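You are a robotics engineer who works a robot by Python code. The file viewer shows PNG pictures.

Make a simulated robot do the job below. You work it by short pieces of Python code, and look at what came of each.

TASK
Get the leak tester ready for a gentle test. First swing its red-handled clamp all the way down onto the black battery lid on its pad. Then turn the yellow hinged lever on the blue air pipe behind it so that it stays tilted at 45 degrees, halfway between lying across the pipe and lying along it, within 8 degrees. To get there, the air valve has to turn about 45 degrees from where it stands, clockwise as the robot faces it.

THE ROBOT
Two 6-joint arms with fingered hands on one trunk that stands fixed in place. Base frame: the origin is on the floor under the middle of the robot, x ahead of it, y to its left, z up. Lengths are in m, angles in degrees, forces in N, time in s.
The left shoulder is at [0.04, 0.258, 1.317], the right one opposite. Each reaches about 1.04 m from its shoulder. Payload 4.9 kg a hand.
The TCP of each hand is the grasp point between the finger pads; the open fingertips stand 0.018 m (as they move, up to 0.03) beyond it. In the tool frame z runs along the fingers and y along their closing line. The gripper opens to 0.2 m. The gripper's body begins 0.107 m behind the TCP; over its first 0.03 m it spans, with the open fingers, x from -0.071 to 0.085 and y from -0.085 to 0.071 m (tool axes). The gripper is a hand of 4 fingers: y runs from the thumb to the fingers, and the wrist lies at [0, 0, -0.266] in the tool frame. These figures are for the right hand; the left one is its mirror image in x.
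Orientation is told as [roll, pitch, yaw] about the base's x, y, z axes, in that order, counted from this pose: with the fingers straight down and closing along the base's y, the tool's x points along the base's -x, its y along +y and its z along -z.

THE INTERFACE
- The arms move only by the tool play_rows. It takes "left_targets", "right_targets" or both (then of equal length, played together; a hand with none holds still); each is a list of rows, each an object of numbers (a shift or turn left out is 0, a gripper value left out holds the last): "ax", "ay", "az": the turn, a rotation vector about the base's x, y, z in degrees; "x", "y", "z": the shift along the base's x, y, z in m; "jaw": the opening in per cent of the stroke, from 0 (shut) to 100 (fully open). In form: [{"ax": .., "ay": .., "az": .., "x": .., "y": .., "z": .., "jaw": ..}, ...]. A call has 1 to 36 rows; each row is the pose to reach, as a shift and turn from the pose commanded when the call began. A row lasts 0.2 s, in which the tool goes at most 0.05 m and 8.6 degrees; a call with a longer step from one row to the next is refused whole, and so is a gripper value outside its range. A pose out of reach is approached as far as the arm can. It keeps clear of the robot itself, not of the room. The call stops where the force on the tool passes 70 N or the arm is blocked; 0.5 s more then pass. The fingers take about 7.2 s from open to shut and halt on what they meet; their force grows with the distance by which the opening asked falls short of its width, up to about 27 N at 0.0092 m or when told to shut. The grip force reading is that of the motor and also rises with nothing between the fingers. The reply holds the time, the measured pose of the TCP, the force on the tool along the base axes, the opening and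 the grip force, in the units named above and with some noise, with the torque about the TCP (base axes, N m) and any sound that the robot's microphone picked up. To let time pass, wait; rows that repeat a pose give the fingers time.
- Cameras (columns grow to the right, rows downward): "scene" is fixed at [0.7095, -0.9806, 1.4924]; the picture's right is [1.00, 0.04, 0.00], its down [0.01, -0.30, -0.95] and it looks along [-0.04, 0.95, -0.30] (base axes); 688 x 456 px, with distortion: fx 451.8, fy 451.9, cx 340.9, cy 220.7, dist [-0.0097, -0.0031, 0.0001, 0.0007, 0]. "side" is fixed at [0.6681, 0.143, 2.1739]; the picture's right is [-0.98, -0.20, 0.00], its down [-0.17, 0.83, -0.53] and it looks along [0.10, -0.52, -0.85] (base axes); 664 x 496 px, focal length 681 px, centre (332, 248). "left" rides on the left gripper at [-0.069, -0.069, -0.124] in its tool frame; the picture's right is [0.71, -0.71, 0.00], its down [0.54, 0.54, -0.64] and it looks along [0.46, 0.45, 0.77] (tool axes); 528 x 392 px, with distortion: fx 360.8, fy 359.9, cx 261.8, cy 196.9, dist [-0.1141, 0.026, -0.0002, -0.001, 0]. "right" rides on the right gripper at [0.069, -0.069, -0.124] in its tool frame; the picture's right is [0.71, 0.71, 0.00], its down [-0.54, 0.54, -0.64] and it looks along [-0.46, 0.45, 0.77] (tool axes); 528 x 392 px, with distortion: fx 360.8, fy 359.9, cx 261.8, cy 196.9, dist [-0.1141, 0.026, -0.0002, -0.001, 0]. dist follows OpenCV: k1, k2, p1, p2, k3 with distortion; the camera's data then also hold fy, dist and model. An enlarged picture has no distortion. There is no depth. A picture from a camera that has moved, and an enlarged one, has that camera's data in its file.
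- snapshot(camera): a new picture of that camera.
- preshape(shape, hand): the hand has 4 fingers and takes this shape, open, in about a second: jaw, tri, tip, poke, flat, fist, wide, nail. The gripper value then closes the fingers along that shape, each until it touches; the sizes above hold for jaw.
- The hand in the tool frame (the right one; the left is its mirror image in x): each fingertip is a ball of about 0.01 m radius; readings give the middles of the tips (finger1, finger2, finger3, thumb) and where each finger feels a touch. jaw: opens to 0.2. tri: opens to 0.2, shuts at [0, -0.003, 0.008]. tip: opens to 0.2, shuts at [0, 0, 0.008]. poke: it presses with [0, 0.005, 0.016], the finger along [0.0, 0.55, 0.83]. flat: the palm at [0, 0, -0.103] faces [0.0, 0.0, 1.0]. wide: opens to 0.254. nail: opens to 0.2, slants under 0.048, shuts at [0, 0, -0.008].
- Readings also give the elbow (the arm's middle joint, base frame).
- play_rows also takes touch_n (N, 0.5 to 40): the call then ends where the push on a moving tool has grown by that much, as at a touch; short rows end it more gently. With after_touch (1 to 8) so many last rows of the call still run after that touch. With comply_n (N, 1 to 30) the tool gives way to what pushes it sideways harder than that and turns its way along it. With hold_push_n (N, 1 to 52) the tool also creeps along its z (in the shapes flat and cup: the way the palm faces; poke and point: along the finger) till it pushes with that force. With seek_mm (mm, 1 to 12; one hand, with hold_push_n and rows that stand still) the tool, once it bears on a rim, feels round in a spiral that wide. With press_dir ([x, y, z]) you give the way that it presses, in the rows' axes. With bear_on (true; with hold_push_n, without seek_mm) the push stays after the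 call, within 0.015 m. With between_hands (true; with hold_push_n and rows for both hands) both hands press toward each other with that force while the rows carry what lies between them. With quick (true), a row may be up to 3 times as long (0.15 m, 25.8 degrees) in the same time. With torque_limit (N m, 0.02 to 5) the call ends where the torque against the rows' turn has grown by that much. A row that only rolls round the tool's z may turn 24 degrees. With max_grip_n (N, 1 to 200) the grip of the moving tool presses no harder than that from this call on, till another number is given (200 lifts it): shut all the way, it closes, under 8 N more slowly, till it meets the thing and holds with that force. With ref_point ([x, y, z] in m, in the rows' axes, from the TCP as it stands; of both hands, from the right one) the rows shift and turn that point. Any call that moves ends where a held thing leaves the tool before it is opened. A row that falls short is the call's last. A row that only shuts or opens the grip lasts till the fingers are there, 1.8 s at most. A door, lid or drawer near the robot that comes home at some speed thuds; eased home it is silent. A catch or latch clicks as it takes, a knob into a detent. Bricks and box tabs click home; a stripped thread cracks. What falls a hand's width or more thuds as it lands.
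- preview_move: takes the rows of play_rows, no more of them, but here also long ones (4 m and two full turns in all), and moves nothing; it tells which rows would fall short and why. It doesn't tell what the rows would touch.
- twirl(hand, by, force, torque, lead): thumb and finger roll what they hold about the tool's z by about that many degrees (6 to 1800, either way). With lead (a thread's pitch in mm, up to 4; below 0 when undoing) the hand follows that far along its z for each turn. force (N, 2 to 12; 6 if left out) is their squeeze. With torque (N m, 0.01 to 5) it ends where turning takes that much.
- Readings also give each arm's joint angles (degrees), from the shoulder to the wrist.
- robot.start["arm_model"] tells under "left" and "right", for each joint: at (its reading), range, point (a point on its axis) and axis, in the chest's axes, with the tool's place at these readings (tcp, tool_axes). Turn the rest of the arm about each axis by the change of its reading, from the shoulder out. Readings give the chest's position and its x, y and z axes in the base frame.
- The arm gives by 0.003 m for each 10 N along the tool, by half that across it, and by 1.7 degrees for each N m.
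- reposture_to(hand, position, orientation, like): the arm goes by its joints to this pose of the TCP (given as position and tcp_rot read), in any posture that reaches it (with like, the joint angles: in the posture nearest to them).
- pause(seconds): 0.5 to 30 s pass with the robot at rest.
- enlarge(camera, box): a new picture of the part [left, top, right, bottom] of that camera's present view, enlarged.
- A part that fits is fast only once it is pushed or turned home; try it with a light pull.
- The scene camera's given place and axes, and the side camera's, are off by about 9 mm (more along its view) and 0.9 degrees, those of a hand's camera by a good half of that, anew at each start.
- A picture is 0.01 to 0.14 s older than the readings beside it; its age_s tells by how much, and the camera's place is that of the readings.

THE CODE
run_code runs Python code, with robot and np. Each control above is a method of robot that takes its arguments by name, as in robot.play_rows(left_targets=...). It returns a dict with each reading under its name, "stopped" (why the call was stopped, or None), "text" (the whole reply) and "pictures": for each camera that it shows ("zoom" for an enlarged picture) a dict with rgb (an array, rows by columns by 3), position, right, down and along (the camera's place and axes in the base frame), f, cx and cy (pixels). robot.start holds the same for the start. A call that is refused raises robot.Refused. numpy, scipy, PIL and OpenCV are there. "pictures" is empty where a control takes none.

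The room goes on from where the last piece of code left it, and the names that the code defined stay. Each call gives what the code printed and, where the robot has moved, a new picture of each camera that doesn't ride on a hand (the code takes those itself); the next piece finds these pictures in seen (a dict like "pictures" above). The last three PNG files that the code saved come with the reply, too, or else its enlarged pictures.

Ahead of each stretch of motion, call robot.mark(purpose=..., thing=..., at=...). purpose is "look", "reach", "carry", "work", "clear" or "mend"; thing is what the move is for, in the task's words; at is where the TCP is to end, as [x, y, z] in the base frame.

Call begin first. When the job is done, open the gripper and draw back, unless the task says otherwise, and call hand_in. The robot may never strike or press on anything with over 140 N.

Request:
begin()

```text
The code runs in /workdir/runs/start0.
t: 0.0
left_position: [0.7364, 0.2577, 1.3856]
left_tcp_rot: [-0.1, 0.0, -0.1]
left_force: [0.5, 0.8, -0.3]
left_ft_torque: [-0.04, -0.01, 0.03]
left_width: 0.1996
left_grip_force: 0.0
left_shape: jaw
left_fingertips: [[-0.1097, 0.0001, 0.0087], [0.0001, 0.1105, 0.0078], [0.1102, -0.0009, 0.0083], [-0.0001, -0.1106, 0.0076]]
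left_joint angles: [113.9, 0.0, 0.0, 3.3, 108.9, 160.7, -161.2]
left_elbow: [0.3689, 0.2579, 1.4985]
right_position: [0.3967, -0.4511, 1.385]
right_tcp_rot: [0.0, 0.0, -20.4]
right_force: [-0.9, -0.4, 0.0]
right_ft_torque: [-0.02, -0.01, 0.02]
right_width: 0.1998
right_grip_force: 0.0
right_shape: jaw
right_fingertips: [[0.1089, -0.0005, 0.0081], [0.0002, 0.1094, 0.0078], [-0.1087, 0.0009, 0.0082], [0.0001, -0.1097, 0.0081]]
right_joint angles: [14.1, 141.0, 0.0, 104.5, -74.9, 113.3, 82.3]
right_elbow: [0.0009, -0.4925, 1.6062]
chest position: [-0.0005, 0.0002, 1.3174]
chest axes: [[1.0, 0.0, 0.0], [0.0, 1.0, 0.0], [0.0, 0.0, 1.0]]
at 0 s; pictures: scene, side
```

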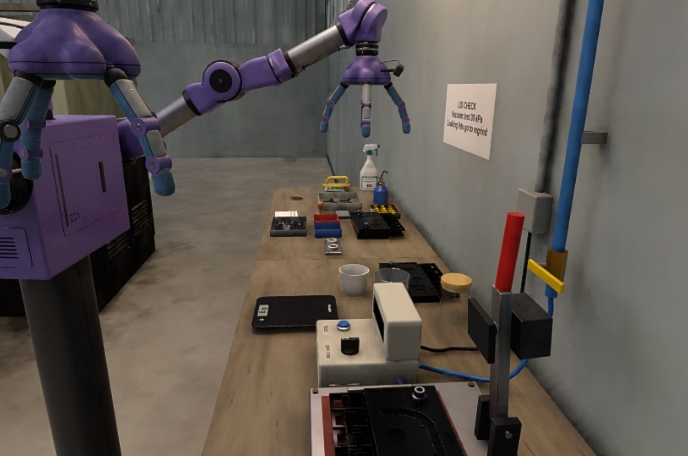

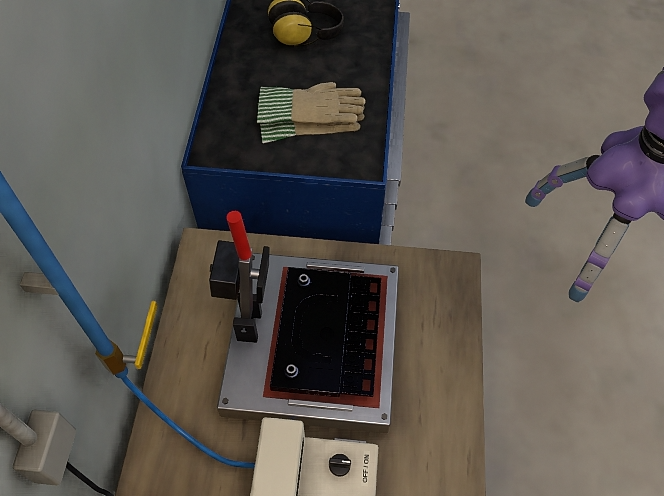

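```python
from PIL import Image
import os
print(robot.start.keys())
print(robot.start["arm_model"])
for k,v in robot.start["pictures"].items():
    print(k,{a:b for a,b in v.items() if a!='rgb'})
def save(p,name):
    Image.fromarray(np.asarray(p['rgb']).astype(np.uint8)).save(name)
def zoom(cam,box,name):
    r=robot.enlarge(camera=cam,box=box)
    p=r['pictures']['zoom']; save(p,name); print(name,p['rgb'].shape,{a:b for a,b in p.items() if a!='rgb'}); return p
z1=zoom('scene',[400,190,640,456],'z1.png')
z2=zoom('side',[170,190,420,440],'z2.png')
z3=zoom('side',[80,280,200,400],'z3.png')
```

```text
dict_keys(['stopped', 'text', 't', 'left_position', 'left_tcp_rot', 'left_force', 'left_ft_torque', 'left_width', 'left_grip_force', 'left_shape', 'left_fingertips', 'left_joint angles', 'left_elbow', 'right_position', 'right_tcp_rot', 'right_force', 'right_ft_torque', 'right_width', 'right_grip_force', 'right_shape', 'right_fingertips', 'right_joint angles', 'right_elbow', 'chest position', 'chest axes', 'pictures', 'arm_model'])
{'left': {'at': [113.92, 0.02, 0.0, 3.28, 108.87, 160.7, -161.16], 'range': [[-66.0, 170.0], [-23.0, 147.0], [0.0, 0.0], [2.0, 144.0], [-164.0, 164.0], [-164.0, 164.0], [-172.0, 172.0]], 'point': [[0.04, 0.1816, 0.0], [0.04, 0.2581, 0.0], [0.1423, 0.2581, 0.0454], [0.3678, 0.2582, 0.1812], [0.496, 0.2583, 0.2103], [0.7367, 0.2583, 0.3339], [0.7366, 0.2582, 0.2789]], 'axis': [[0.0, -1.0, 0.0], [-0.4055, 0.0, 0.9141], [0.0, 0.0, 0.0], [0.0003, -1.0, 0.0001], [-0.8894, -0.0003, -0.457], [-0.8195, 0.2799, 0.5002], [0.0005, 0.0016, 1.0]], 'slides': [False, False, False, False, False, False, False], 'tcp': [0.7365, 0.2579, 0.0682], 'tool_axes': [[-1.0, -0.0006, 0.0005], [-0.0006, 1.0, -0.0015], [-0.0005, -0.0016, -1.0]]}, 'right': {'at': [14.08, 141.04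, 0.0, 104.5, -74.86, 113.3, 82.28], 'range': [[-66.0, 170.0], [-23.0, 147.0], [0.0, 0.0], [2.0, 144.0], [-164.0, 164.0], [-164.0, 164.0], [-172.0, 172.0]], 'point': [[0.04, -0.1817, 0.0], [0.04, -0.2581, 0.0], [0.0188, -0.3285, 0.0844], [0.0012, -0.4928, 0.2894], [0.1287, -0.4927, 0.3212], [0.3956, -0.4501, 0.3339], [0.3956, -0.4501, 0.2789]], 'axis': [[0.0, -1.0, 0.0], [-0.97, 0.0, -0.2432], [0.0, 0.0, 0.0], [-0.153, 0.7775, 0.61], [0.9864, 0.1575, 0.0466], [0.4088, 0.7635, -0.5], [0.0001, 0.0002, -1.0]], 'slides': [False, False, False, False, False, False, False], 'tcp': [0.3956, -0.45, 0.0681], 'tool_axes': [[-0.937, 0.3493, 0.0], [0.3493, 0.937, 0.0002], [0.0001, 0.0002, -1.0]]}}
scene {'position': array([ 0.7095, -0.9806,  1.4924]), 'right': array([0.9991, 0.0428, 0.    ]), 'down': array([ 0.013 , -0.304 , -0.9526]), 'along': array([-0.0408,  0.9517, -0.3042]), 'f': 451.8, 'cx': 340.9, 'cy': 220.7, 'fy': 451.9, 'dist': array([-0.0097, -0.0031,  0.0001,  0.0007,  0.    ]), 'model': 'radial', 'age_s': 0.101}
right {'position': array([ 0.3071, -0.4908,  1.5073]), 'right': array([-4.164e-01,  9.092e-01, -1.000e-04]), 'down': array([0.6947, 0.3182, 0.6451]), 'along': array([ 0.5866,  0.2685, -0.7641]), 'f': 360.8, 'cx': 261.8, 'cy': 196.9, 'fy': 359.9, 'dist': array([-0.1141,  0.026 , -0.0002, -0.001 ,  0.    ]), 'model': 'radial', 'age_s': 0.028}
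left {'position': array([0.8075, 0.1896, 1.5097]), 'right': array([-0.7074, -0.7068,  0.0015]), 'down': array([-0.5408,  0.5426,  0.6427]), 'along': array([-0.455 ,  0.4538, -0.7662]), 'f': 360.8, 'cx': 261.8, 'cy': 196.9, 'fy': 359.9, 'dist': array([-0.1141,  0.026 , -0.0002, -0.001 ,  0.    ]), 'model': 'radial', 'age_s': 0.04}
side {'position': array([0.6681, 0.143 , 2.1739]), 'right': array([-0.9807, -0.1956,  0.    ]), 'down': array([-0.1661,  0.8324, -0.5287]), 'along': array([ 0.1034, -0.5185, -0.8488]), 'f': 681.4, 'cx': 332.0, 'cy': 248.0, 'age_s': 0.09}
z1.png (452, 688, 3) {'position': array([ 0.7095, -0.9806,  1.4924]), 'right': array([0.9991, 0.0428, 0.    ]), 'down': array([ 0.013 , -0.304 , -0.9526]), 'along': array([-0.0408,  0.9517, -0.3042]), 'f': 762.9, 'cx': 70.4, 'cy': 51.9, 'age_s': 0.101}
z2.png (496, 664, 3) {'position': array([0.6681, 0.143 , 2.1739]), 'right': array([-0.9807, -0.1956,  0.    ]), 'down': array([-0.1661,  0.8324, -0.5287]), 'along': array([ 0.1034, -0.5185, -0.8488]), 'f': 1351.8, 'cx': 405.4, 'cy': 115.1, 'age_s': 0.09}
z3.png (496, 664, 3) {'position': array([0.6681, 0.143 , 2.1739]), 'right': array([-0.9807, -0.1956,  0.    ]), 'down': array([-0.1661,  0.8324, -0.5287]), 'along': array([ 0.1034, -0.5185, -0.8488]), 'f': 2816.3, 'cx': 1125.6, 'cy': -132.3, 'age_s': 0.09}
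at 0 s; pictures: z1.png, z2.png, z3.png
```

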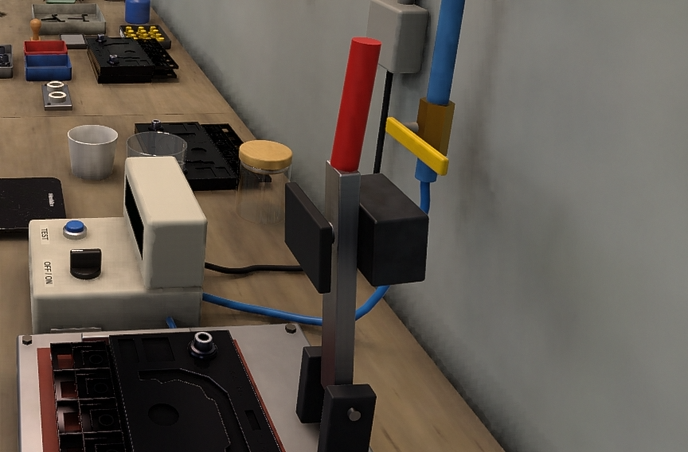

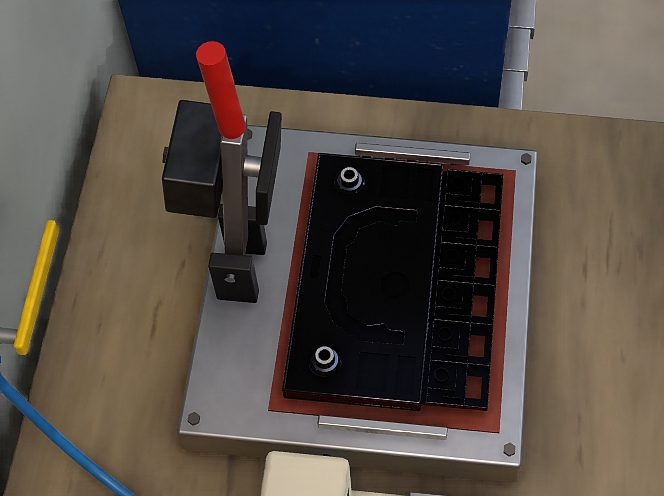

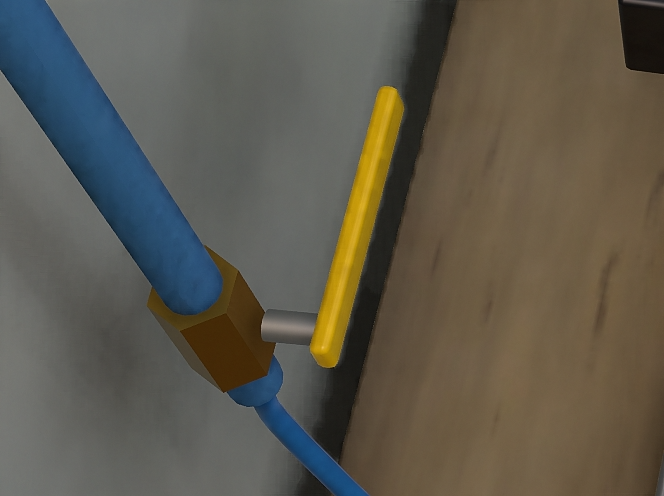

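```python
z4=zoom('scene',[485,200,585,300],'z4.png')
z5=zoom('scene',[455,370,545,456],'z5.png')
r=robot.snapshot(camera='right'); pr0=r['pictures']['right']; save(pr0,'r0.png')
```

```text
z4.png (452, 688, 3) {'position': array([ 0.7095, -0.9806,  1.4924]), 'right': array([0.9991, 0.0428, 0.    ]), 'down': array([ 0.013 , -0.304 , -0.9526]), 'along': array([-0.0408,  0.9517, -0.3042]), 'f': 2038.9, 'cx': -533.4, 'cy': 93.5, 'age_s': 0.101}
z5.png (452, 688, 3) {'position': array([ 0.7095, -0.9806,  1.4924]), 'right': array([0.9991, 0.0428, 0.    ]), 'down': array([ 0.013 , -0.304 , -0.9526]), 'along': array([-0.0408,  0.9517, -0.3042]), 'f': 2352.8, 'cx': -486.9, 'cy': -778.6, 'age_s': 0.101}
at 0 s; pictures: z4.png, z5.png, r0.png
```

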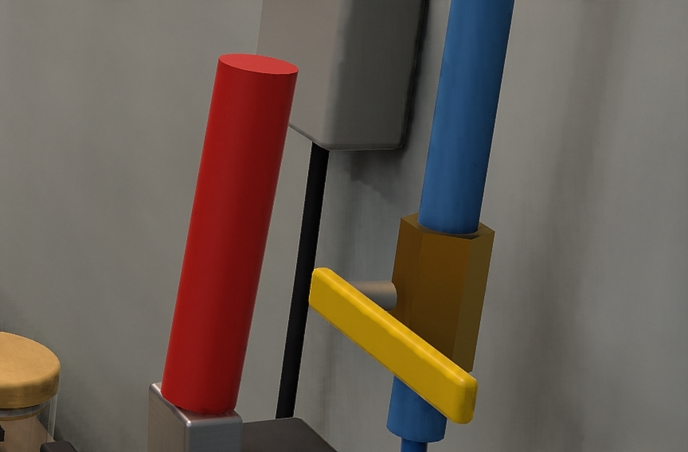

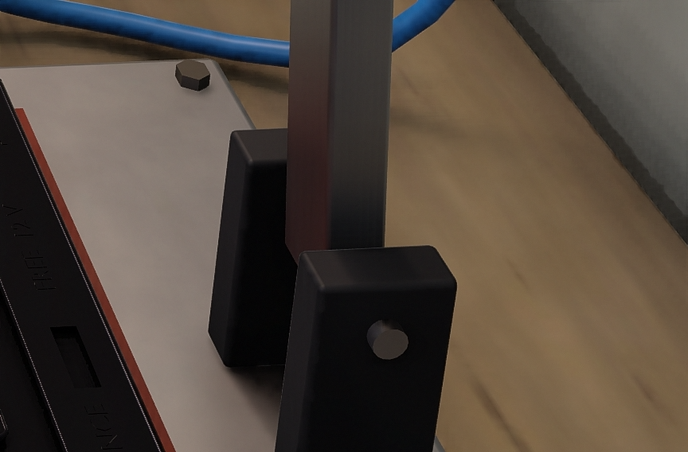

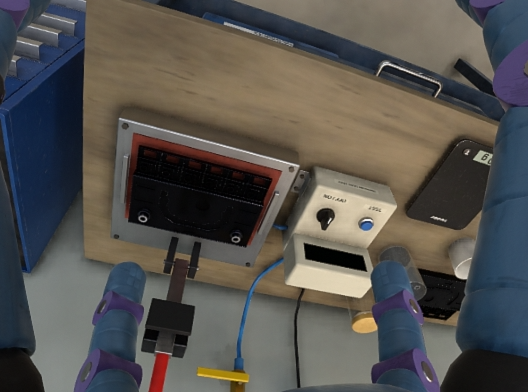

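```python
import cv2
def ray(p,u,v):
    if 'dist' in p:
        K=np.array([[p['f'],0,p['cx']],[0,p.get('fy',p['f']),p['cy']],[0,0,1]])
        x,y=cv2.undistortPoints(np.array([[[u,v]]],float),K,np.array(p['dist'],float))[0,0]
    else:
        x,y=(u-p['cx'])/p['f'],(v-p['cy'])/p['f']
    d=np.array(p['along'])+x*np.array(p['right'])+y*np.array(p['down'])
    return np.array(p['position']),d/np.linalg.norm(d)
def tri(*obs):
    A=np.zeros((3,3));b=np.zeros(3);R=[ray(*o) for o in obs]
    for o,d in R:
        M=np.eye(3)-np.outer(d,d);A+=M;b+=M@o
    X=np.linalg.solve(A,b)
    return X.round(4),[round(float(np.linalg.norm(np.cross(X-o,d))),4) for o,d in R]
def proj(p,X):
    d=np.array(X)-p['position'];c=np.array([d@p['right'],d@p['down'],d@p['along']])
    if 'dist' in p:
        K=np.array([[p['f'],0,p['cx']],[0,p.get('fy',p['f']),p['cy']],[0,0,1]])
        return cv2.projectPoints(c[None],np.zeros(3),np.zeros(3),K,np.array(p['dist'],float))[0][0,0]
    return np.array([p['cx']+p['f']*c[0]/c[2],p['cy']+p['f']*c[1]/c[2]])
print('red top',tri((z4,258,64),(z2,210,53)))
print('red bot',tri((z4,198,402),(z2,233,131)))
print('lever tip',tri((z4,465,397),(z3,392,99)))
print('lever root',tri((z4,319,287),(z3,326,357)))
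print('post1',tri((z1,203,338),(z2,324,354)))
print('bolt far',tri((z1,291,326),(z2,193,418)))
print('bolt near',tri((z1,26,340),(z2,509,449)))
zr1=zoom('right',[130,220,290,392],'zr1.png')
zr2=zoom('right',[100,100,320,290],'zr2.png')
z6=zoom('side',[195,200,295,355],'z6.png')
```

```text
red top (array([ 0.9227, -0.4004,  1.3214]), [0.0066, 0.0066])
red bot (array([ 0.917 , -0.3996,  1.2112]), [0.006, 0.006])
lever tip (array([ 1.0474, -0.3028,  1.1694]), [0.0089, 0.0089])
lever root (array([ 1.0355, -0.1947,  1.1661]), [0.0104, 0.0104])
post1 (array([ 0.8279, -0.3146,  0.9724]), [0.0099, 0.0099])
bolt far (array([ 0.9391, -0.2409,  0.935 ]), [0.0109, 0.0109])
bolt near (array([ 0.6409, -0.2743,  0.9306]), [0.011, 0.011])
zr1.png (393, 528, 3) {'position': array([ 0.3071, -0.4908,  1.5073]), 'right': array([-4.164e-01,  9.092e-01, -1.000e-04]), 'down': array([0.6947, 0.3182, 0.6451]), 'along': array([ 0.5866,  0.2685, -0.7641]), 'f': 777.8, 'cx': 381.3, 'cy': -50.1, 'age_s': 0.028}
zr2.png (393, 528, 3) {'position': array([ 0.3071, -0.4908,  1.5073]), 'right': array([-4.164e-01,  9.092e-01, -1.000e-04]), 'down': array([0.6947, 0.3182, 0.6451]), 'along': array([ 0.5866,  0.2685, -0.7641]), 'f': 721.9, 'cx': 371.7, 'cy': 200.2, 'age_s': 0.028}
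z6.png (496, 664, 3) {'position': array([0.6681, 0.143 , 2.1739]), 'right': array([-0.9807, -0.1956,  0.    ]), 'down': array([-0.1661,  0.8324, -0.5287]), 'along': array([ 0.1034, -0.5185, -0.8488]), 'f': 2180.4, 'cx': 610.4, 'cy': 153.6, 'age_s': 0.09}
at 0 s; pictures: zr1.png, zr2.png, z6.png
```

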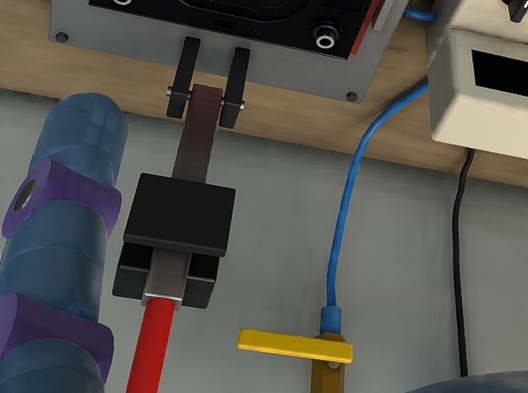

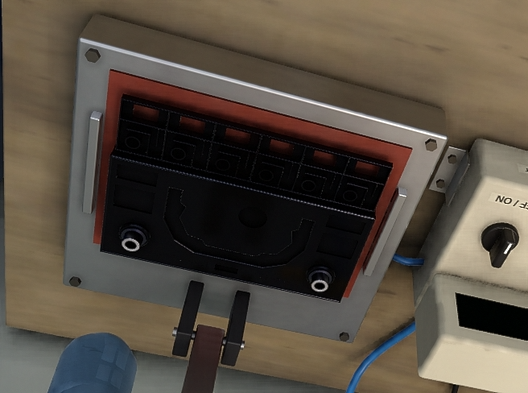

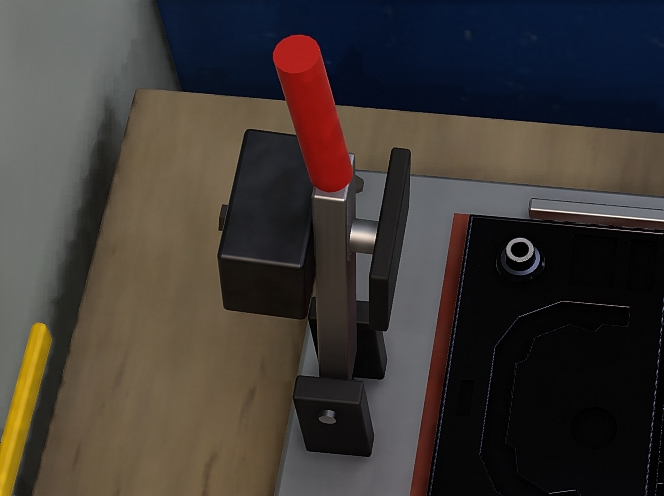

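```python
from scipy.spatial.transform import Rotation as Rot
R0=np.diag([-1.,1,-1])
def Rtool(rpy): return Rot.from_euler('xyz',rpy,degrees=True).as_matrix()@R0
S=robot.start
tipsW={}
for h in('left','right'):
    R=Rtool(S[h+'_tcp_rot']);P=np.array(S[h+'_position'])
    tipsW[h]=np.array([P+R@np.array(t) for t in S[h+'_fingertips']])
    for t in tipsW[h]: print(h,t.round(4),proj(S['pictures']['scene'],t).round(1),proj(S['pictures']['side'],t).round(1),proj(pr0,t).round(1))
z7=zoom('scene',[310,85,420,155],'z7.png')
z8=zoom('scene',[0,110,190,230],'z8.png')
z9=zoom('side',[500,170,640,320],'z9.png')
```

```text
left [0.8461 0.2576 1.3769] [411.8 121.8] [120.8 770.4] [500.  472.7]
left [0.7365 0.3682 1.3776] [369.9 117.7] [198.3 966.6] [588.8 461.6]
left [0.6262 0.257  1.3773] [329.7 121.3] [352.9 829.6] [615.6 439.7]
left [0.7363 0.1471 1.3782] [371.5 125.3] [264.2 661.4] [510.3 455.4]
right [ 0.2945 -0.4136  1.3769] [ 44.7 169.3] [681.6 262.8] [484.1  -4.2]
right [ 0.4346 -0.3485  1.3772] [168.7 160.9] [576.2 286.2] [388.6 279.8]
right [ 0.4989 -0.4881  1.3768] [174.3 183.5] [531.9 195.6] [133.1 279.6]
right [ 0.3584 -0.5539  1.3769] [ 13.6 196.8] [630.1 175.3] [29.1 -5.2]
z7.png (452, 688, 3) {'position': array([ 0.7095, -0.9806,  1.4924]), 'right': array([0.9991, 0.0428, 0.    ]), 'down': array([ 0.013 , -0.304 , -0.9526]), 'along': array([-0.0408,  0.9517, -0.3042]), 'f': 2822.5, 'cx': 193.5, 'cy': 855.4, 'age_s': 0.101}
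z8.png (452, 688, 3) {'position': array([ 0.7095, -0.9806,  1.4924]), 'right': array([0.9991, 0.0428, 0.    ]), 'down': array([ 0.013 , -0.304 , -0.9526]), 'along': array([-0.0408,  0.9517, -0.3042]), 'f': 1611.9, 'cx': 1227.3, 'cy': 408.6, 'age_s': 0.101}
z9.png (496, 664, 3) {'position': array([0.6681, 0.143 , 2.1739]), 'right': array([-0.9807, -0.1956,  0.    ]), 'down': array([-0.1661,  0.8324, -0.5287]), 'along': array([ 0.1034, -0.5185, -0.8488]), 'f': 2253.1, 'cx': -433.8, 'cy': 257.9, 'age_s': 0.09}
at 0 s; pictures: z7.png, z8.png, z9.png
```

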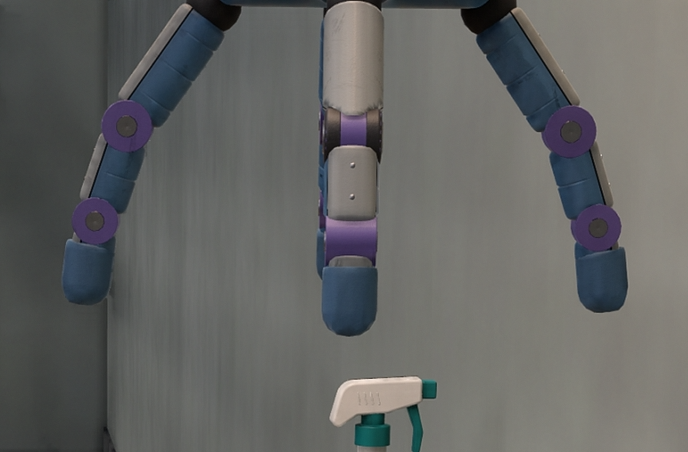

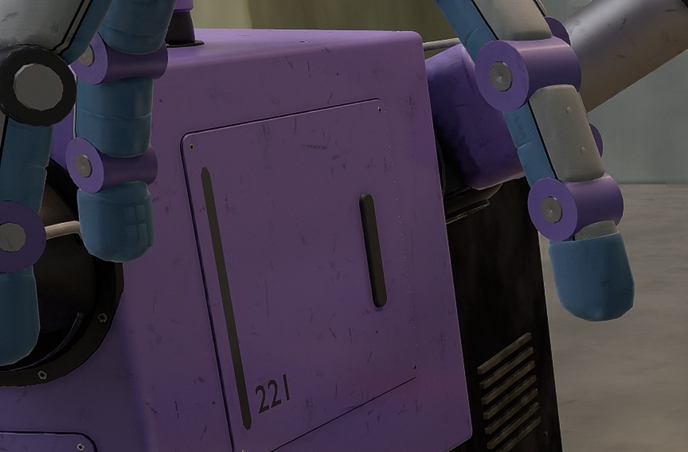

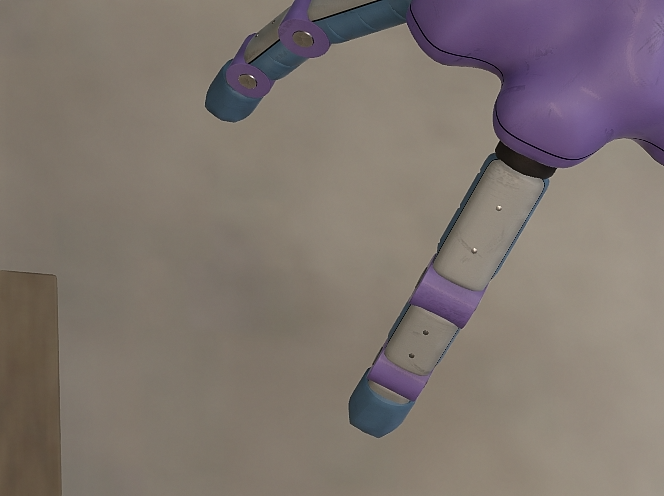

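```python
from scipy.optimize import least_squares
known=[('scene',z7,(87,283),tipsW['left'][2]),('scene',z7,(602,290),tipsW['left'][0]),('scene',z7,(349,311),tipsW['left'][3]),
('scene',z8,(594,288),tipsW['right'][2]),('scene',z8,(117,235),tipsW['right'][0]),
('side',z9,(229,98),tipsW['right'][2]),('side',z9,(376,410),tipsW['right'][1])]
pts={'bFL':[('scene',z5,(192,71)),('side',z2,(193,418)),('right',zr2,(344,337))],
'bNL':[('scene',z1,(26,339)),('side',z2,(509,449)),('right',zr2,(431,145))],
'bNR':[('side',z2,(526,158)),('right',zr2,(93,56))],
'post1':[('scene',z1,(203,338)),('side',z2,(324,354)),('right',zr2,(319,286))],
'post2':[('side',z6,(519,249)),('right',zr2,(131,245))],
'pinR':[('scene',z5,(390,342)),('right',zr1,(168,91))],
'pinL':[('side',z6,(326,418)),('right',zr1,(243,107))],
'redtop':[('scene',z4,(258,64)),('side',z6,(296,53))],
'redbot':[('scene',z4,(198,400)),('side',z6,(332,174)),('right',zr1,(161,302))],
'ltip':[('scene',z4,(463,398)),('side',z3,(392,99)),('right',zr1,(239,339))],
'lroot':[('scene',z4,(321,287)),('side',z3,(326,357)),('right',zr1,(353,353))],
}
cams=['scene','side','right']
def corr(p,c):
    q=dict(p);B=np.array([p['right'],p['down'],p['along']]).T
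    B2=B@Rot.from_rotvec(c[3:]).as_matrix()
    q['position']=np.array(p['position'])+B@c[:3];q['right'],q['down'],q['along']=B2.T
    return q
def solve(pts,known,extra=None):
    names=list(pts)
    X0=np.concatenate([tri(*[(p,*uv) for _,p,uv in pts[n]])[0] for n in names])
    def res(x):
        C={c:x[6*i:6*i+6] for i,c in enumerate(cams)};X=dict(zip(names,x[18:].reshape(-1,3)));r=[]
        for c in cams:
            s=.55 if c=='right' else 1
            r+=list(C[c][:3]/np.array([.005,.005,.008])/s)+list(C[c][3:]/np.radians(.55*s))
        for c,p,uv,W in known: r+=list((proj(corr(p,C[c]),W)-uv)/p['f']/.0025)
        for n in names:
            for c,p,uv in pts[n]: r+=list((proj(corr(p,C[c]),X[n])-uv)/p['f']/(.003 if n in('ltip','lroot','redbot') else .0015))
        r+=[(X['bFL'][2]-X['bNL'][2])/.001,(X['bNR'][2]-X['bNL'][2])/.001,(X['post1'][2]-X['post2'][2])/.001,(X['pinL'][2]-X['pinR'][2])/.001]
        return np.array(r)
    s=least_squares(res,np.concatenate([np.zeros(18),X0]),x_scale=.01)
    C={c:s.x[6*i:6*i+6] for i,c in enumerate(cams)};X=dict(zip(names,s.x[18:].reshape(-1,3)))
    print('cost',s.cost,np.round(s.fun,1))
    for c in cams: print(c,C[c][:3].round(4),np.degrees(C[c][3:]).round(2))
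    for n in names: print(n,X[n].round(4))
    return C,X
C,X=solve(pts,known)
```

```text
cost 8.592887376572381 [ 0.8  0.4  0.8  1.9  1.2 -1.   0.3 -0.2  0.7  0.2 -0.  -1.5 -0.1  0.1
  0.   0.2 -0.4  0.7  0.1 -0.4 -0.3 -0.1 -0.1 -0.5 -0.2  0.7  0.5 -0.1
  0.3  0.6 -0.4 -0.9  0.1  0.2  0.1  0.3  0.  -0.  -0.   0.1  0.4 -0.5
  0.3  0.4 -0.2 -0.   0.  -0.1  0.2 -0.3  0.1 -0.1 -0.  -0.3 -0.1  0.1
 -0.  -0.1 -0.2  0.1 -0.1  0.4 -0.2  0.1 -0.1 -0.2  0.2 -0.1  0.3  0.2
 -0.1  0.3  0.  -0.1  0.1  0.3  0.2 -0.1  0.1 -0.3  0.3 -0.1 -0.5 -0.3
 -0.4  0.4 -0.7 -0.2  0.2  0.1 -0.1  0.2]
scene [0.0038 0.0021 0.006 ] [ 1.07  0.67 -0.57]
side [ 0.0013 -0.0011  0.0054] [ 0.13 -0.01 -0.85]
right [-0.0003  0.0002  0.    ] [ 0.05 -0.12  0.2 ]
bFL [ 0.9403 -0.2402  0.9537]
bNL [ 0.6476 -0.2748  0.9535]
bNR [ 0.6834 -0.5829  0.9535]
post1 [ 0.8313 -0.3134  0.9917]
post2 [ 0.8531 -0.5037  0.9918]
pinR [ 0.9422 -0.4344  1.0101]
pinL [ 0.9342 -0.3596  1.0103]
redtop [ 0.9249 -0.399   1.3306]
redbot [ 0.9192 -0.4001  1.2238]
ltip [ 1.0474 -0.302   1.1831]
lroot [ 1.0361 -0.1925  1.1813]
at 0 s; pictures: none, as the robot has not moved
```

```python
def cc(c,p): return corr(p,C[c])
def T(*obs): return tri(*[(cc(c,p),*uv) for c,p,uv in obs])
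def onz(c,p,uv,z):
    o,d=ray(cc(c,p),*uv); return (o+d*(z-o[2])/d[2]).round(4)
sc0=S['pictures']['scene'];sd0=S['pictures']['side']
yaw=np.radians(6.65);u=np.array([np.cos(yaw),np.sin(yaw),0]);a=np.array([-np.sin(yaw),np.cos(yaw),0]);ez=np.array([0,0,1.])
H=(X['pinL']+X['pinR'])/2
def loc(P): d=np.array(P)-H; return np.array([d@u,d@a,d[2]]).round(4)
for n in X: print(n,loc(X[n]))
for n,o in {'pad top -y':[('scene',z1,(326,229)),('side',z6,(401,149))],
 'pad top +y':[('scene',z1,(291,182)),('side',z6,(380,278))],
 'weight top back -y':[('scene',z1,(429,217)),('side',z6,(246,130))],
 'weight top back +y':[('scene',z1,(381,174)),('side',z6,(218,256))],
 'tester top -y front':[('scene',z1,(149,222)),('side',z2,(266,453))],
 'tester top -y back':[('scene',z1,(206,221)),('side',sd0,(262,419))],
 'tester top -y front2':[('scene',z1,(149,222)),('side',sd0,(304,422))],
 'pipe bracket wall':[('scene',sc0,(607,134)),('side',sd0,(22,273))],
 'stem':[('scene',z4,(394,295)),('side',z3,(266,326))],
 }.items():
    P,e=T(*o);print(n,P,e,loc(P))
print('table corner',T(('side',sd0,(481,253)),('right',pr0,(87,-20))), T(('side',sd0,(185,228)),('right',pr0,(83,258))))
for z in(.91,.92,.93): print(onz('side',sd0,(481,253),z),onz('side',sd0,(485,490),z),onz('scene',sc0,(203,455),z))
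```

```text
bFL [ 0.0202  0.1555 -0.0565]
bNL [-0.2744  0.155  -0.0568]
bNR [-0.2746 -0.1552 -0.0567]
post1 [-0.0965  0.0954 -0.0185]
post2 [-0.0968 -0.0962 -0.0184]
pinR [-0.0004 -0.0376 -0.0001]
pinL [0.0004 0.0376 0.0001]
redtop [-0.0134 -0.0005  0.3203]
redbot [-0.0192 -0.0009  0.2135]
ltip [0.1195 0.0817 0.1728]
lroot [0.1209 0.1917 0.1711]
pad top -y [ 0.8967 -0.4416  1.1904] [0.0, 0.0] [-0.0464 -0.0395  0.1802]
pad top +y [ 0.8877 -0.3636  1.1915] [0.0007, 0.0007] [-0.0463  0.039   0.1813]
weight top back -y [ 0.9783 -0.4314  1.1977] [0.0002, 0.0002] [ 0.0359 -0.0388  0.1875]
weight top back +y [ 0.969  -0.3548  1.1977] [0.0006, 0.0006] [0.0355 0.0383 0.1875]
tester top -y front [ 0.8147 -0.1904  1.0579] [0.0334, 0.0334] [-0.0987  0.2195  0.0477]
tester top -y back [ 0.8472 -0.1912  1.0564] [0.0008, 0.0008] [-0.0665  0.2149  0.0462]
tester top -y front2 [ 0.7796 -0.2006  1.0581] [0.0012, 0.0012] [-0.1348  0.2134  0.0479]
pipe bracket wall [ 1.1326 -0.2005  1.4193] [0.0023, 0.0023] [0.2159 0.1726 0.4091]
stem [ 1.0623 -0.2014  1.1812] [0.0007, 0.0007] [0.1459 0.1799 0.171 ]
table corner (array([ 0.497 , -0.7112,  0.8758]), [0.0023, 0.0023]) (array([ 1.1545, -0.6218,  0.9049]), [0.0021, 0.0021])
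[ 0.5025 -0.691   0.91  ] [ 0.4485 -0.1935  0.91  ] [ 0.4752 -0.3901  0.91  ]
[ 0.5039 -0.6844  0.92  ] [ 0.4503 -0.1909  0.92  ] [ 0.4793 -0.4002  0.92  ]
[ 0.5052 -0.6778  0.93  ] [ 0.452  -0.1882  0.93  ] [ 0.4834 -0.4103  0.93  ]
at 0 s; pictures: none, as the robot has not moved
```

```python
from scipy.spatial.transform import Slerp
def W(l): return H+l[0]*u+l[1]*a+l[2]*ez
def Rphi(phi,roll=0):
    p=np.radians(phi);z=u*np.cos(p)-ez*np.sin(p);y=a;x=np.cross(y,z)
    return np.array([x,y,z]).T@Rot.from_euler('z',roll,degrees=True).as_matrix()
cmdP=np.array([0.3958,-0.4503,1.385]);cmdR=Rtool(S['right_tcp_rot'])
def mkrows(poses):
    rows=[]
    for p in poses:
        d=p[0]-cmdP;rv=Rot.from_matrix(p[1]@cmdR.T).as_rotvec(degrees=True)
        r=dict(x=float(d[0]),y=float(d[1]),z=float(d[2]),ax=float(rv[0]),ay=float(rv[1]),az=float(rv[2]))
        if len(p)>2 and p[2] is not None:r['jaw']=float(p[2])
        rows.append(r)
    return rows
def show(r):
    print('\n'.join(l for l in r['text'].split('\n') if not l.startswith(('left','chest'))))
def play(poses,**kw):
    global cmdP,cmdR,last
    r=robot.play_rows(right_targets=mkrows(poses),**kw);last=r
    if r['stopped'] or 'comply_n' in kw or 'hold_push_n' in kw:
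        cmdP=np.array(r['right_position']);cmdR=Rtool(r['right_tcp_rot'])
    else: cmdP=np.array(poses[-1][0]);cmdR=poses[-1][1]
    show(r);return r
def slerp(A,B,t): return Slerp([0,1],Rot.from_matrix([A,B]))(float(np.clip(t,0,1))).as_matrix()
def sm(t): t=np.clip(t,0,1);return t*t*(3-2*t)
def arc(th,r=.2954,th0=2.9): t=np.radians(th+th0);return W([-r*np.sin(t),0,r*np.cos(t)])
G=arc(0);RG=Rphi(40);PG=G-.08*RG[:,2]
print(G,PG)
pv=robot.preview_move(right_targets=mkrows([(PG,RG),(G,RG)]+[(arc(t),Rphi(40+20*t/85)) for t in np.linspace(10,87,8)]))
print(pv['text'])
robot.mark(purpose='reach',thing='red-handled clamp',at=G.tolist())
r=robot.preshape(shape='tip',hand='right');show(r)
```

```text
[ 0.92332952 -0.39870472  1.30525087] [ 0.86245827 -0.4058016   1.35667388]
right hand would fall short: row 1, 2, 3, 4, 5, 6 (row 1: joint 2 at its end (1 is at the shoulder); short by 0.389 m and 46.0 degrees; another posture of the arm reaches the last pose)
right fingertips at the last pose, as now bent (base frame): [[0.554, -0.441, 0.95], [0.636, -0.322, 1.004], [0.743, -0.42, 1.057], [0.661, -0.54, 1.004]]
t: 0.9
right_position: [0.3967, -0.4511, 1.385]
right_tcp_rot: [0.0, 0.0, -20.4]
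right_force: [0.2, 0.0, 0.3]
right_ft_torque: [-0.03, 0.0, -0.03]
right_width: 0.1998
right_grip_force: 0.1
right_shape: tip
right_fingertips: [[0.1434, 0.0006, -0.0121], [0.0002, 0.1094, 0.0078], [-0.1435, 0.0003, -0.0119], [0.0001, -0.1097, 0.0081]]
right_joint angles: [14.1, 141.0, 0.0, 104.5, -74.9, 113.3, 82.3]
right_elbow: [0.0009, -0.4925, 1.6062]
at 1 s; pictures: scene, side
```

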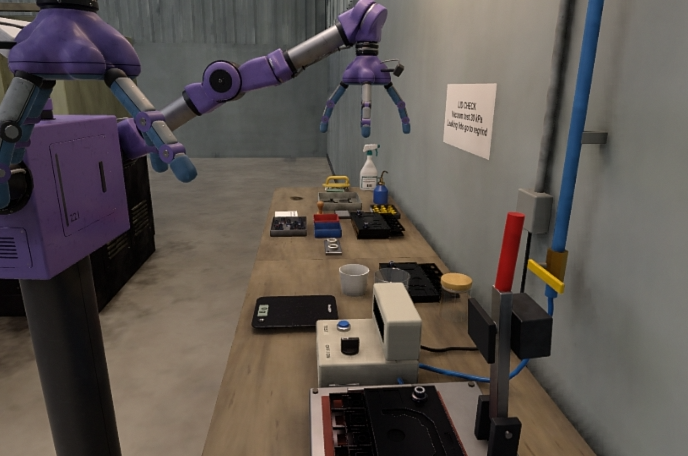

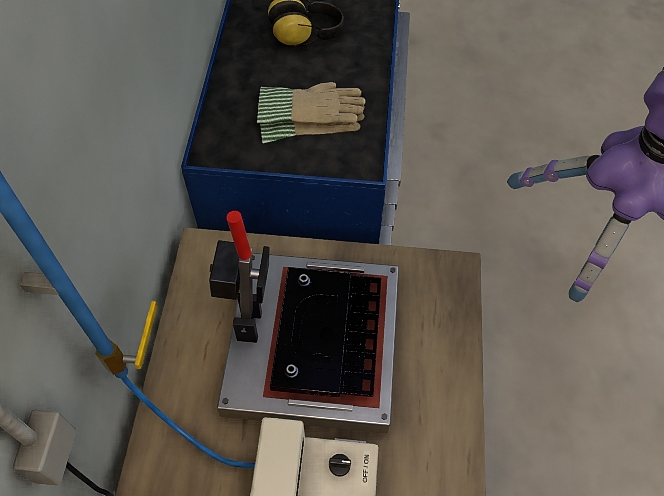

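```python
AM=S['arm_model'];CH=np.array([0,0,1.317])
def fk(q,h='right',full=False):
    m=AM[h];R=np.eye(3);t=np.zeros(3);P=[];AX=[]
    for i in range(7):
        ax=np.array(m['axis'][i]);p=np.array(m['point'][i])
        P.append(R@p+t+CH);AX.append(R@ax)
        if np.linalg.norm(ax)<.5: continue
        Ri=Rot.from_rotvec(ax/np.linalg.norm(ax)*np.radians(q[i]-m['at'][i])).as_matrix()
        t=t+R@(p-Ri@p);R=R@Ri
    out=(R@np.array(m['tcp'])+t+CH,R@np.array(m['tool_axes']).T)
    return out+(np.array(P),np.array(AX)) if full else out
IDX=[0,1,3,4,5,6]
def ik(P,R,q0,h='right',lim=True):
    rg=np.array(AM[h]['range']);q=np.array(q0,float)
    for it in range(80):
        p,r,Ps,AX=fk(q,h,True)
        e=np.r_[P-p,.3*Rot.from_matrix(R@r.T).as_rotvec()]
        if np.linalg.norm(e)<1e-4:break
        J=np.array([np.r_[np.cross(AX[i],p-Ps[i]),.3*AX[i]] for i in IDX]).T
        dq=J.T@np.linalg.solve(J@J.T+1e-5*np.eye(6),e)
        dq*=min(1,.35/np.abs(dq).max());q[IDX]+=np.degrees(dq)
        if lim:q=np.clip(q,rg[:,0],rg[:,1])
    return q,np.linalg.norm(e)
def allik(P,R,h='right',n=30):
    rg=np.array(AM[h]['range']);rs=np.random.RandomState(0);o=[]
    for k in range(n):
        q,e=ik(P,R,rs.uniform(rg[:,0],rg[:,1]),h)
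        if e<5e-4 and not any(np.abs(q-x).max()<3 for x in o):o.append(q)
    return o
qnow=np.array(r['right_joint angles']);print(fk(qnow))
for roll in(0,180):
  for q in allik(PG,Rphi(40,roll)):
    print('roll',roll,q.round(0),'elbow',fk(q,full=True)[2][3].round(3))
    for t in(0,20,40,60,87):
        q,e=ik(arc(t),Rphi(40+20*t/85,roll),q);print('    ',t,q.round(0),round(e,4),fk(q,full=True)[2][3].round(3))
```

```text
(array([ 0.3956381 , -0.45016866,  1.38509408]), array([[-9.36925878e-01,  3.49498376e-01,  5.59044394e-04],
       [ 3.49498500e-01,  9.36925980e-01,  1.88552766e-04],
       [-4.34044315e-04,  3.49715145e-04, -9.99999851e-01]]))
roll 0 [  72.   18.    0.   68.   58. -112.  -64.] elbow [ 0.388 -0.373  1.241]
     0 [ 75.  15.   0.  53.  48. -96. -75.] 0.0 [ 0.397 -0.354  1.254]
     20 [  62.   21.    0.   78.   65. -118.  -58.] 0.0 [ 0.363 -0.392  1.182]
     40 [  49.   30.    0.   95.   81. -129.  -45.] 0.0 [ 0.305 -0.442  1.127]
     60 [  34.   39.    0.  105.   86. -123.  -42.] 0.0 [ 0.229 -0.493  1.094]
     87 [  19.   40.    0.  106.   79. -112.  -49.] 0.0 [ 0.165 -0.497  1.057]
roll 180 [  72.   18.    0.   68.   58. -112.  116.] elbow [ 0.388 -0.373  1.241]
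     0 [ 75.  15.   0.  53.  48. -96. 105.] 0.0 [ 0.396 -0.354  1.254]
     20 [  62.   21.    0.   78.   65. -118.  122.] 0.0 [ 0.363 -0.392  1.182]
     40 [  49.   30.    0.   95.   81. -129.  135.] 0.0 [ 0.305 -0.442  1.127]
     60 [  34.   39.    0.  106.   86. -123.  138.] 0.0 [ 0.229 -0.493  1.094]
     87 [  19.   40.    0.  106.   79. -112.  131.] 0.0 [ 0.165 -0.497  1.057]
at 1 s; pictures: none, as the robot has not moved
```

```python
def allik2(P,R,h='right',n=60):
    rg=np.array(AM[h]['range']);rs=np.random.RandomState(1);o=[]
    for k in range(n):
        q0=rs.uniform(-180,180,7);q0[2]=0
        q,e=ik(P,R,q0,h,lim=False);q=(q+180)%360-180
        if e<5e-4 and q[3]>-20 and not any(np.abs(q-x).max()<3 for x in o):o.append(q)
    return [(q,bool(np.all(q>=rg[:,0])&np.all(q<=rg[:,1]))) for q in o]
for roll in(0,180):
  for q,ok in allik2(PG,Rphi(40,roll)):
    print('roll',roll,q.round(0),ok)
    if ok:
        for s in np.linspace(0,1,6):
            p,R=fk(qnow+(q-qnow)*s);print('      path',p.round(2),R[:,2].round(2))
        for t in(0,20,40,60,87):
            q,e=ik(arc(t),Rphi(40+20*t/85,roll),q);print('    ',t,q.round(0),round(e,4))
V=W([.12,.180,.1715])
def lev(th,r): t=np.radians(th);return V+r*(-a*np.cos(t)-ez*np.sin(t))
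for roll in(-90,90):
  for q,ok in allik2(lev(0,.075),Rphi(0,roll)):
    if q[1]<90 and q[1]>-90:
      print('valve roll',roll,q.round(0),ok)
      for t in(22,45):
            q,e=ik(lev(t,.075),Rphi(0,roll+t),q);print('    ',t,q.round(0),round(e,4))
```

```text
roll 0 [ 72.  18.   0.  68. 165. 112.  43.] False
roll 0 [ -35.  162.    0.   68. -165.  -34. -109.] False
roll 0 [-35. 162.   0.  68.  -2.  34.  53.] False
roll 0 [  72.   18.    0.   68.   58. -112.  -64.] True
      path [ 0.4  -0.45  1.39] [ 0.  0. -1.]
      path [ 0.55 -0.44  1.52] [ 0.71  0.53 -0.47]
      path [ 0.59 -0.58  1.72] [0.81 0.32 0.49]
      path [ 0.64 -0.79  1.67] [ 0.71 -0.41  0.56]
      path [ 0.8  -0.73  1.46] [ 0.86 -0.49 -0.12]
      path [ 0.86 -0.41  1.36] [ 0.76  0.09 -0.64]
     0 [ 75.  15.   0.  53.  48. -96. -75.] 0.0
     20 [  62.   21.    0.   78.   65. -118.  -58.] 0.0
     40 [  49.   30.    0.   95.   81. -129.  -45.] 0.0
     60 [  34.   39.    0.  105.   86. -123.  -42.] 0.0
     87 [  19.   40.    0.  106.   79. -112.  -49.] 0.0
roll 180 [  72.   18.    0.   68.  165.  112. -137.] False
roll 180 [ -35.  162.    0.   68. -165.  -34.   71.] False
roll 180 [  72.   18.    0.   68.   58. -112.  116.] True
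      path [ 0.4  -0.45  1.39] [ 0.  0. -1.]
      path [ 0.55 -0.44  1.52] [ 0.71  0.53 -0.47]
      path [ 0.59 -0.58  1.72] [0.81 0.32 0.49]
      path [ 0.64 -0.79  1.67] [ 0.71 -0.41  0.56]
      path [ 0.8  -0.73  1.46] [ 0.86 -0.49 -0.13]
      path [ 0.86 -0.41  1.36] [ 0.76  0.09 -0.64]
     0 [ 75.  15.   0.  53.  48. -96. 105.] 0.0
     20 [  62.   21.    0.   78.   65. -118.  122.] 0.0
     40 [  49.   30.    0.   95.   81. -129.  135.] 0.0
     60 [  34.   39.    0.  106.   86. -123.  138.] 0.0
     87 [  19.   40.    0.  106.   79. -112.  131.] 0.0
roll 180 [ -35.  162.    0.   68.   -2.   34. -127.] False
valve roll -90 [  88.    4.    0.  -15.  -37.   24. -156.] False
     22 [  61.    4.    0.   32. -108.   12.  -54.] 0.0
     45 [ 61.   2.   0.  29. -90.  10. -49.] 0.0
valve roll -90 [ 88.   4.   0. -16. 155. -24.  36.] False
     22 [ 170.   19.    0.    2.  159. -143. -172.] 1.4553
     45 [ 170.   29.    0.    2.   42.  -61. -172.] 1.261
valve roll -90 [ 62.   4.   0.  35.  63. -14. 127.] True
     22 [ 61.   4.   0.  32.  78. -12. 131.] 0.0
     45 [ 61.   2.   0.  29.  95. -10. 136.] 0.0
valve roll -90 [  62.    4.    0.   35. -124.   14.  -60.] True
     22 [  61.    4.    0.   32. -108.   12.  -54.] 0.0
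     45 [ 61.   2.   0.  29. -90.  10. -49.] 0.0
valve roll 90 [  88.    4.    0.  -16.  155.  -24. -144.] False
     22 [ 170.   13.    0.    2.  163. -164. -172.] 1.4084
     45 [ 170.   21.    0.    2.   41.  -23. -172.] 1.6399
valve roll 90 [  62.    4.    0.   35. -124.   14.  120.] True
     22 [  61.    4.    0.   32. -107.   12.  126.] 0.0
     45 [ 61.   2.   0.  29. -90.  10. 131.] 0.0
valve roll 90 [ 88.   4.   0. -15. -37.  24.  24.] False
     22 [  61.    4.    0.   32. -109.   12. -172.] 0.3201
     45 [  60.    2.    0.   30.  -92.   10. -172.] 0.2879
valve roll 90 [ 62.   4.   0.  35.  63. -14. -53.] True
     22 [ 61.   4.   0.  32.  79. -12. -49.] 0.0
     45 [ 61.   2.   0.  29.  95. -10. -44.] 0.0
at 1 s; pictures: none, as the robot has not moved
```

```python
from scipy.optimize import minimize
def pathinfo(q,n=11):
    F=[fk(qnow+(q-qnow)*s) for s in np.linspace(0,1,n)];P=np.array([f[0] for f in F])
    d=P[-1]-P[0];t=np.clip((P-P[0])@d/(d@d),0,1);dev=np.linalg.norm(P-P[0]-t[:,None]*d,axis=1).max()
    L=np.linalg.norm(np.diff(P,axis=0),axis=1).sum()
    A=sum(Rot.from_matrix(F[i+1][1]@F[i][1].T).magnitude() for i in range(n-1))
    sink=min(P[0,2],P[-1,2])-P[:,2].min()
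    return P,F,dev,L,A,sink
def cost(x):
    q=np.zeros(7);q[IDX]=x;P,F,dev,L,A,sink=pathinfo(q,7)
    A2=Rot.from_matrix(RG@F[-1][1].T).magnitude()
    return L+np.linalg.norm(PG-P[-1])+.1*(A+A2)+20*max(0,dev-.17)+20*max(0,sink-.03)+10*max(0,P[-1,0]-.76)+10*max(0,1.33-P[-1,2])
bn=[(-60,165),(-15,72),(10,138),(-155,155),(-150,-22),(-165,165)]
sols=[]
for x0 in([40,70,110,0,-30,0],[10,60,120,60,-40,-60],[60,70,110,-60,-30,60],[0,70,130,100,-30,-60]):
    s=minimize(cost,x0,bounds=bn,method='Powell',options=dict(maxfev=1500,xtol=.5,ftol=1e-3))
    q=np.zeros(7);q[IDX]=s.x;P,F,dev,L,A,sink=pathinfo(q);sols.append((s.fun,q))
    print(round(s.fun,3),q.round(0),P[-1].round(3),F[-1][1][:,2].round(2),F[-1][1][:,1].round(2),'dev',round(dev,3),'L',round(L,3),'A',round(np.degrees(A)),'sink',round(sink,3))
```

```text
1.079 [ 24.  45.   0. 112. -11. -26.  10.] [ 0.721 -0.453  1.452] [ 0.87 -0.07  0.49] [-0.22  0.84  0.5 ] dev 0.11 L 0.476 A 170 sink 0.03
0.986 [  9.  69.   0. 119.  12. -22. -25.] [ 0.701 -0.407  1.354] [0.97 0.17 0.18] [-0.16  0.98 -0.08] dev 0.12 L 0.46 A 162 sink 0.011
1.063 [ 34.  25.   0.  96. -69. -27.  30.] [ 0.76  -0.503  1.466] [ 0.67 -0.34  0.66] [0.1  0.92 0.38] dev 0.053 L 0.431 A 172 sink 0.021
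1.033 [ 16.  72.   0. 124.  29. -31. -10.] [ 0.678 -0.376  1.417] [0.97 0.19 0.17] [-0.24  0.93  0.27] dev 0.121 L 0.479 A 158 sink 0.03
at 1 s; pictures: none, as the robot has not moved
```

```python
for Pw,phi in(([.70,-.425,1.36],0),([.70,-.425,1.38],-5),([.70,-.425,1.36],10),([.72,-.425,1.37],5),([.68,-.425,1.37],0),([.72,-.425,1.37],15)):
    Pw=np.array(Pw);q,e=ik(Pw,Rphi(phi),[20,55,0,116,20,-35,-35]);P,F,dev,L,A,sink=pathinfo(q)
    print(Pw,phi,q.round(0),round(e,4),'dev',round(dev,3),'L',round(L,3),'A',round(np.degrees(A)),'sink',round(sink,3),'elbow',fk(q,full=True)[2][3].round(2))
    print('   max x',P[:,0].max().round(3),'y',P[:,1].min().round(2),P[:,1].max().round(2),'z',P[:,2].max().round(2))
    for s in(.33,.66,1):
        q,e=ik(Pw+(PG-Pw)*s,slerp(Rphi(phi),RG,s),q);print('     ',q.round(0),round(e,4))
```

```text
[ 0.7   -0.425  1.36 ] 0 [ 14.  75.   0. 120.  40. -35. -32.] 0.0 dev 0.158 L 0.537 A 167 sink 0.0 elbow [ 0.1  -0.62  1.23]
   max x 0.7 y -0.45 -0.3 z 1.48
      [ 39.  43.   0. 108.  64. -76. -59.] 0.0
      [  56.   28.    0.   92.   65. -101.  -62.] 0.0
      [  72.   18.    0.   68.   58. -112.  -64.] 0.0
[ 0.7   -0.425  1.38 ] -5 [ 14.  74.   0. 120.  31. -32. -27.] 0.0 dev 0.144 L 0.51 A 164 sink 0.022 elbow [ 0.1  -0.62  1.23]
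   max x 0.7 y -0.45 -0.3 z 1.47
      [ 38.  44.   0. 109.  63. -72. -60.] 0.0001
      [ 55.  28.   0.  93.  64. -99. -62.] 0.0001
      [  72.   18.    0.   68.   58. -112.  -64.] 0.0
[ 0.7   -0.425  1.36 ] 10 [ 25.  66.   0. 118.  64. -57. -48.] 0.0 dev 0.205 L 0.662 A 189 sink 0.0 elbow [ 0.14 -0.6   1.19]
   max x 0.7 y -0.45 -0.31 z 1.56
      [ 44.  39.   0. 105.  69. -90. -57.] 0.0
      [  58.   26.    0.   90.   66. -106.  -60.] 0.0
      [  72.   18.    0.   68.   58. -112.  -64.] 0.0
[ 0.72  -0.425  1.37 ] 5 [ 27.  58.   0. 115.  59. -55. -53.] 0.0 dev 0.198 L 0.663 A 192 sink 0.0 elbow [ 0.16 -0.58  1.16]
   max x 0.72 y -0.46 -0.32 z 1.57
      [ 44.  38.   0. 104.  66. -85. -60.] 0.0001
      [  58.   26.    0.   89.   64. -103.  -62.] 0.0
      [  72.   18.    0.   68.   58. -112.  -64.] 0.0
[ 0.68  -0.425  1.37 ] 0 [  5.  97.   0. 122.  24. -23.  -5.] 0.0531 dev 0.12 L 0.444 A 140 sink 0.01 elbow [ 0.07 -0.63  1.36]
   max x 0.682 y -0.45 -0.29 z 1.41
      [-10. 134.   0. 110.  -6. -16.  56.] 0.0
      [ -21.  147.    0.   93. -148.   -6.  172.] 0.1737
      [ -33.  147.    0.   74. -164.  -25.  172.] 0.3299
[ 0.72  -0.425  1.37 ] 15 [ 37.  51.   0. 112.  70. -77. -54.] 0.0 dev 0.247 L 0.782 A 212 sink 0.0 elbow [ 0.21 -0.55  1.15]
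   max x 0.72 y -0.51 -0.33 z 1.62
      [ 50.  35.   0. 101.  70. -98. -57.] 0.0
      [  61.   25.    0.   87.   65. -109.  -60.] 0.0
      [  72.   18.    0.   68.   58. -112.  -64.] 0.0
at 1 s; pictures: none, as the robot has not moved
```

```python
Pw=np.array([.71,-.425,1.38]);Rw=Rphi(-5)
q,e=ik(Pw,Rw,[20,55,0,116,20,-35,-35]);P,F,dev,L,A,sink=pathinfo(q);print(q.round(1),e,dev,L,sink)
def rpy(R): return Rot.from_matrix(R@R0.T).as_euler('xyz',degrees=True)
print(rpy(Rw),np.abs(Rtool(rpy(Rw))-Rw).max())
robot.mark(purpose='reach',thing='red-handled clamp',at=G.tolist())
try:
    r=robot.reposture_to(hand='right',position=Pw.tolist(),orientation=rpy(Rw).tolist(),like=q.tolist());show(r)
    cmdP=Pw.copy();cmdR=Rw.copy()
    pr1=robot.snapshot(camera='right')['pictures']['right'];save(pr1,'r1.png')
except robot.Refused as ex: print('refused',ex)
```

```text
[ 17.9  66.3   0.  117.9  38.5 -35.1 -39.3] 6.535929064706624e-07 0.15428640185613932 0.5455243584141273 0.014998357696001774
[-180.    -85.   -173.35] 3.3306690738754696e-16
t: 6.2
right_position: [0.7098, -0.4237, 1.3806]
right_tcp_rot: [-177.8, -85.1, -175.4]
right_force: [-0.2, 0.6, -0.9]
right_ft_torque: [0.0, -0.02, -0.03]
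right_width: 0.1995
right_grip_force: 0.0
right_shape: tip
right_fingertips: [[0.1439, 0.0002, -0.011], [0.0002, 0.1094, 0.0078], [-0.1436, -0.0003, -0.0104], [0.0001, -0.1097, 0.0081]]
right_joint angles: [-6.5, 113.7, 0.0, 117.9, -19.0, -33.8, 56.4]
right_elbow: [0.0925, -0.6019, 1.4632]
at 6 s; pictures: scene, side, r1.png
```

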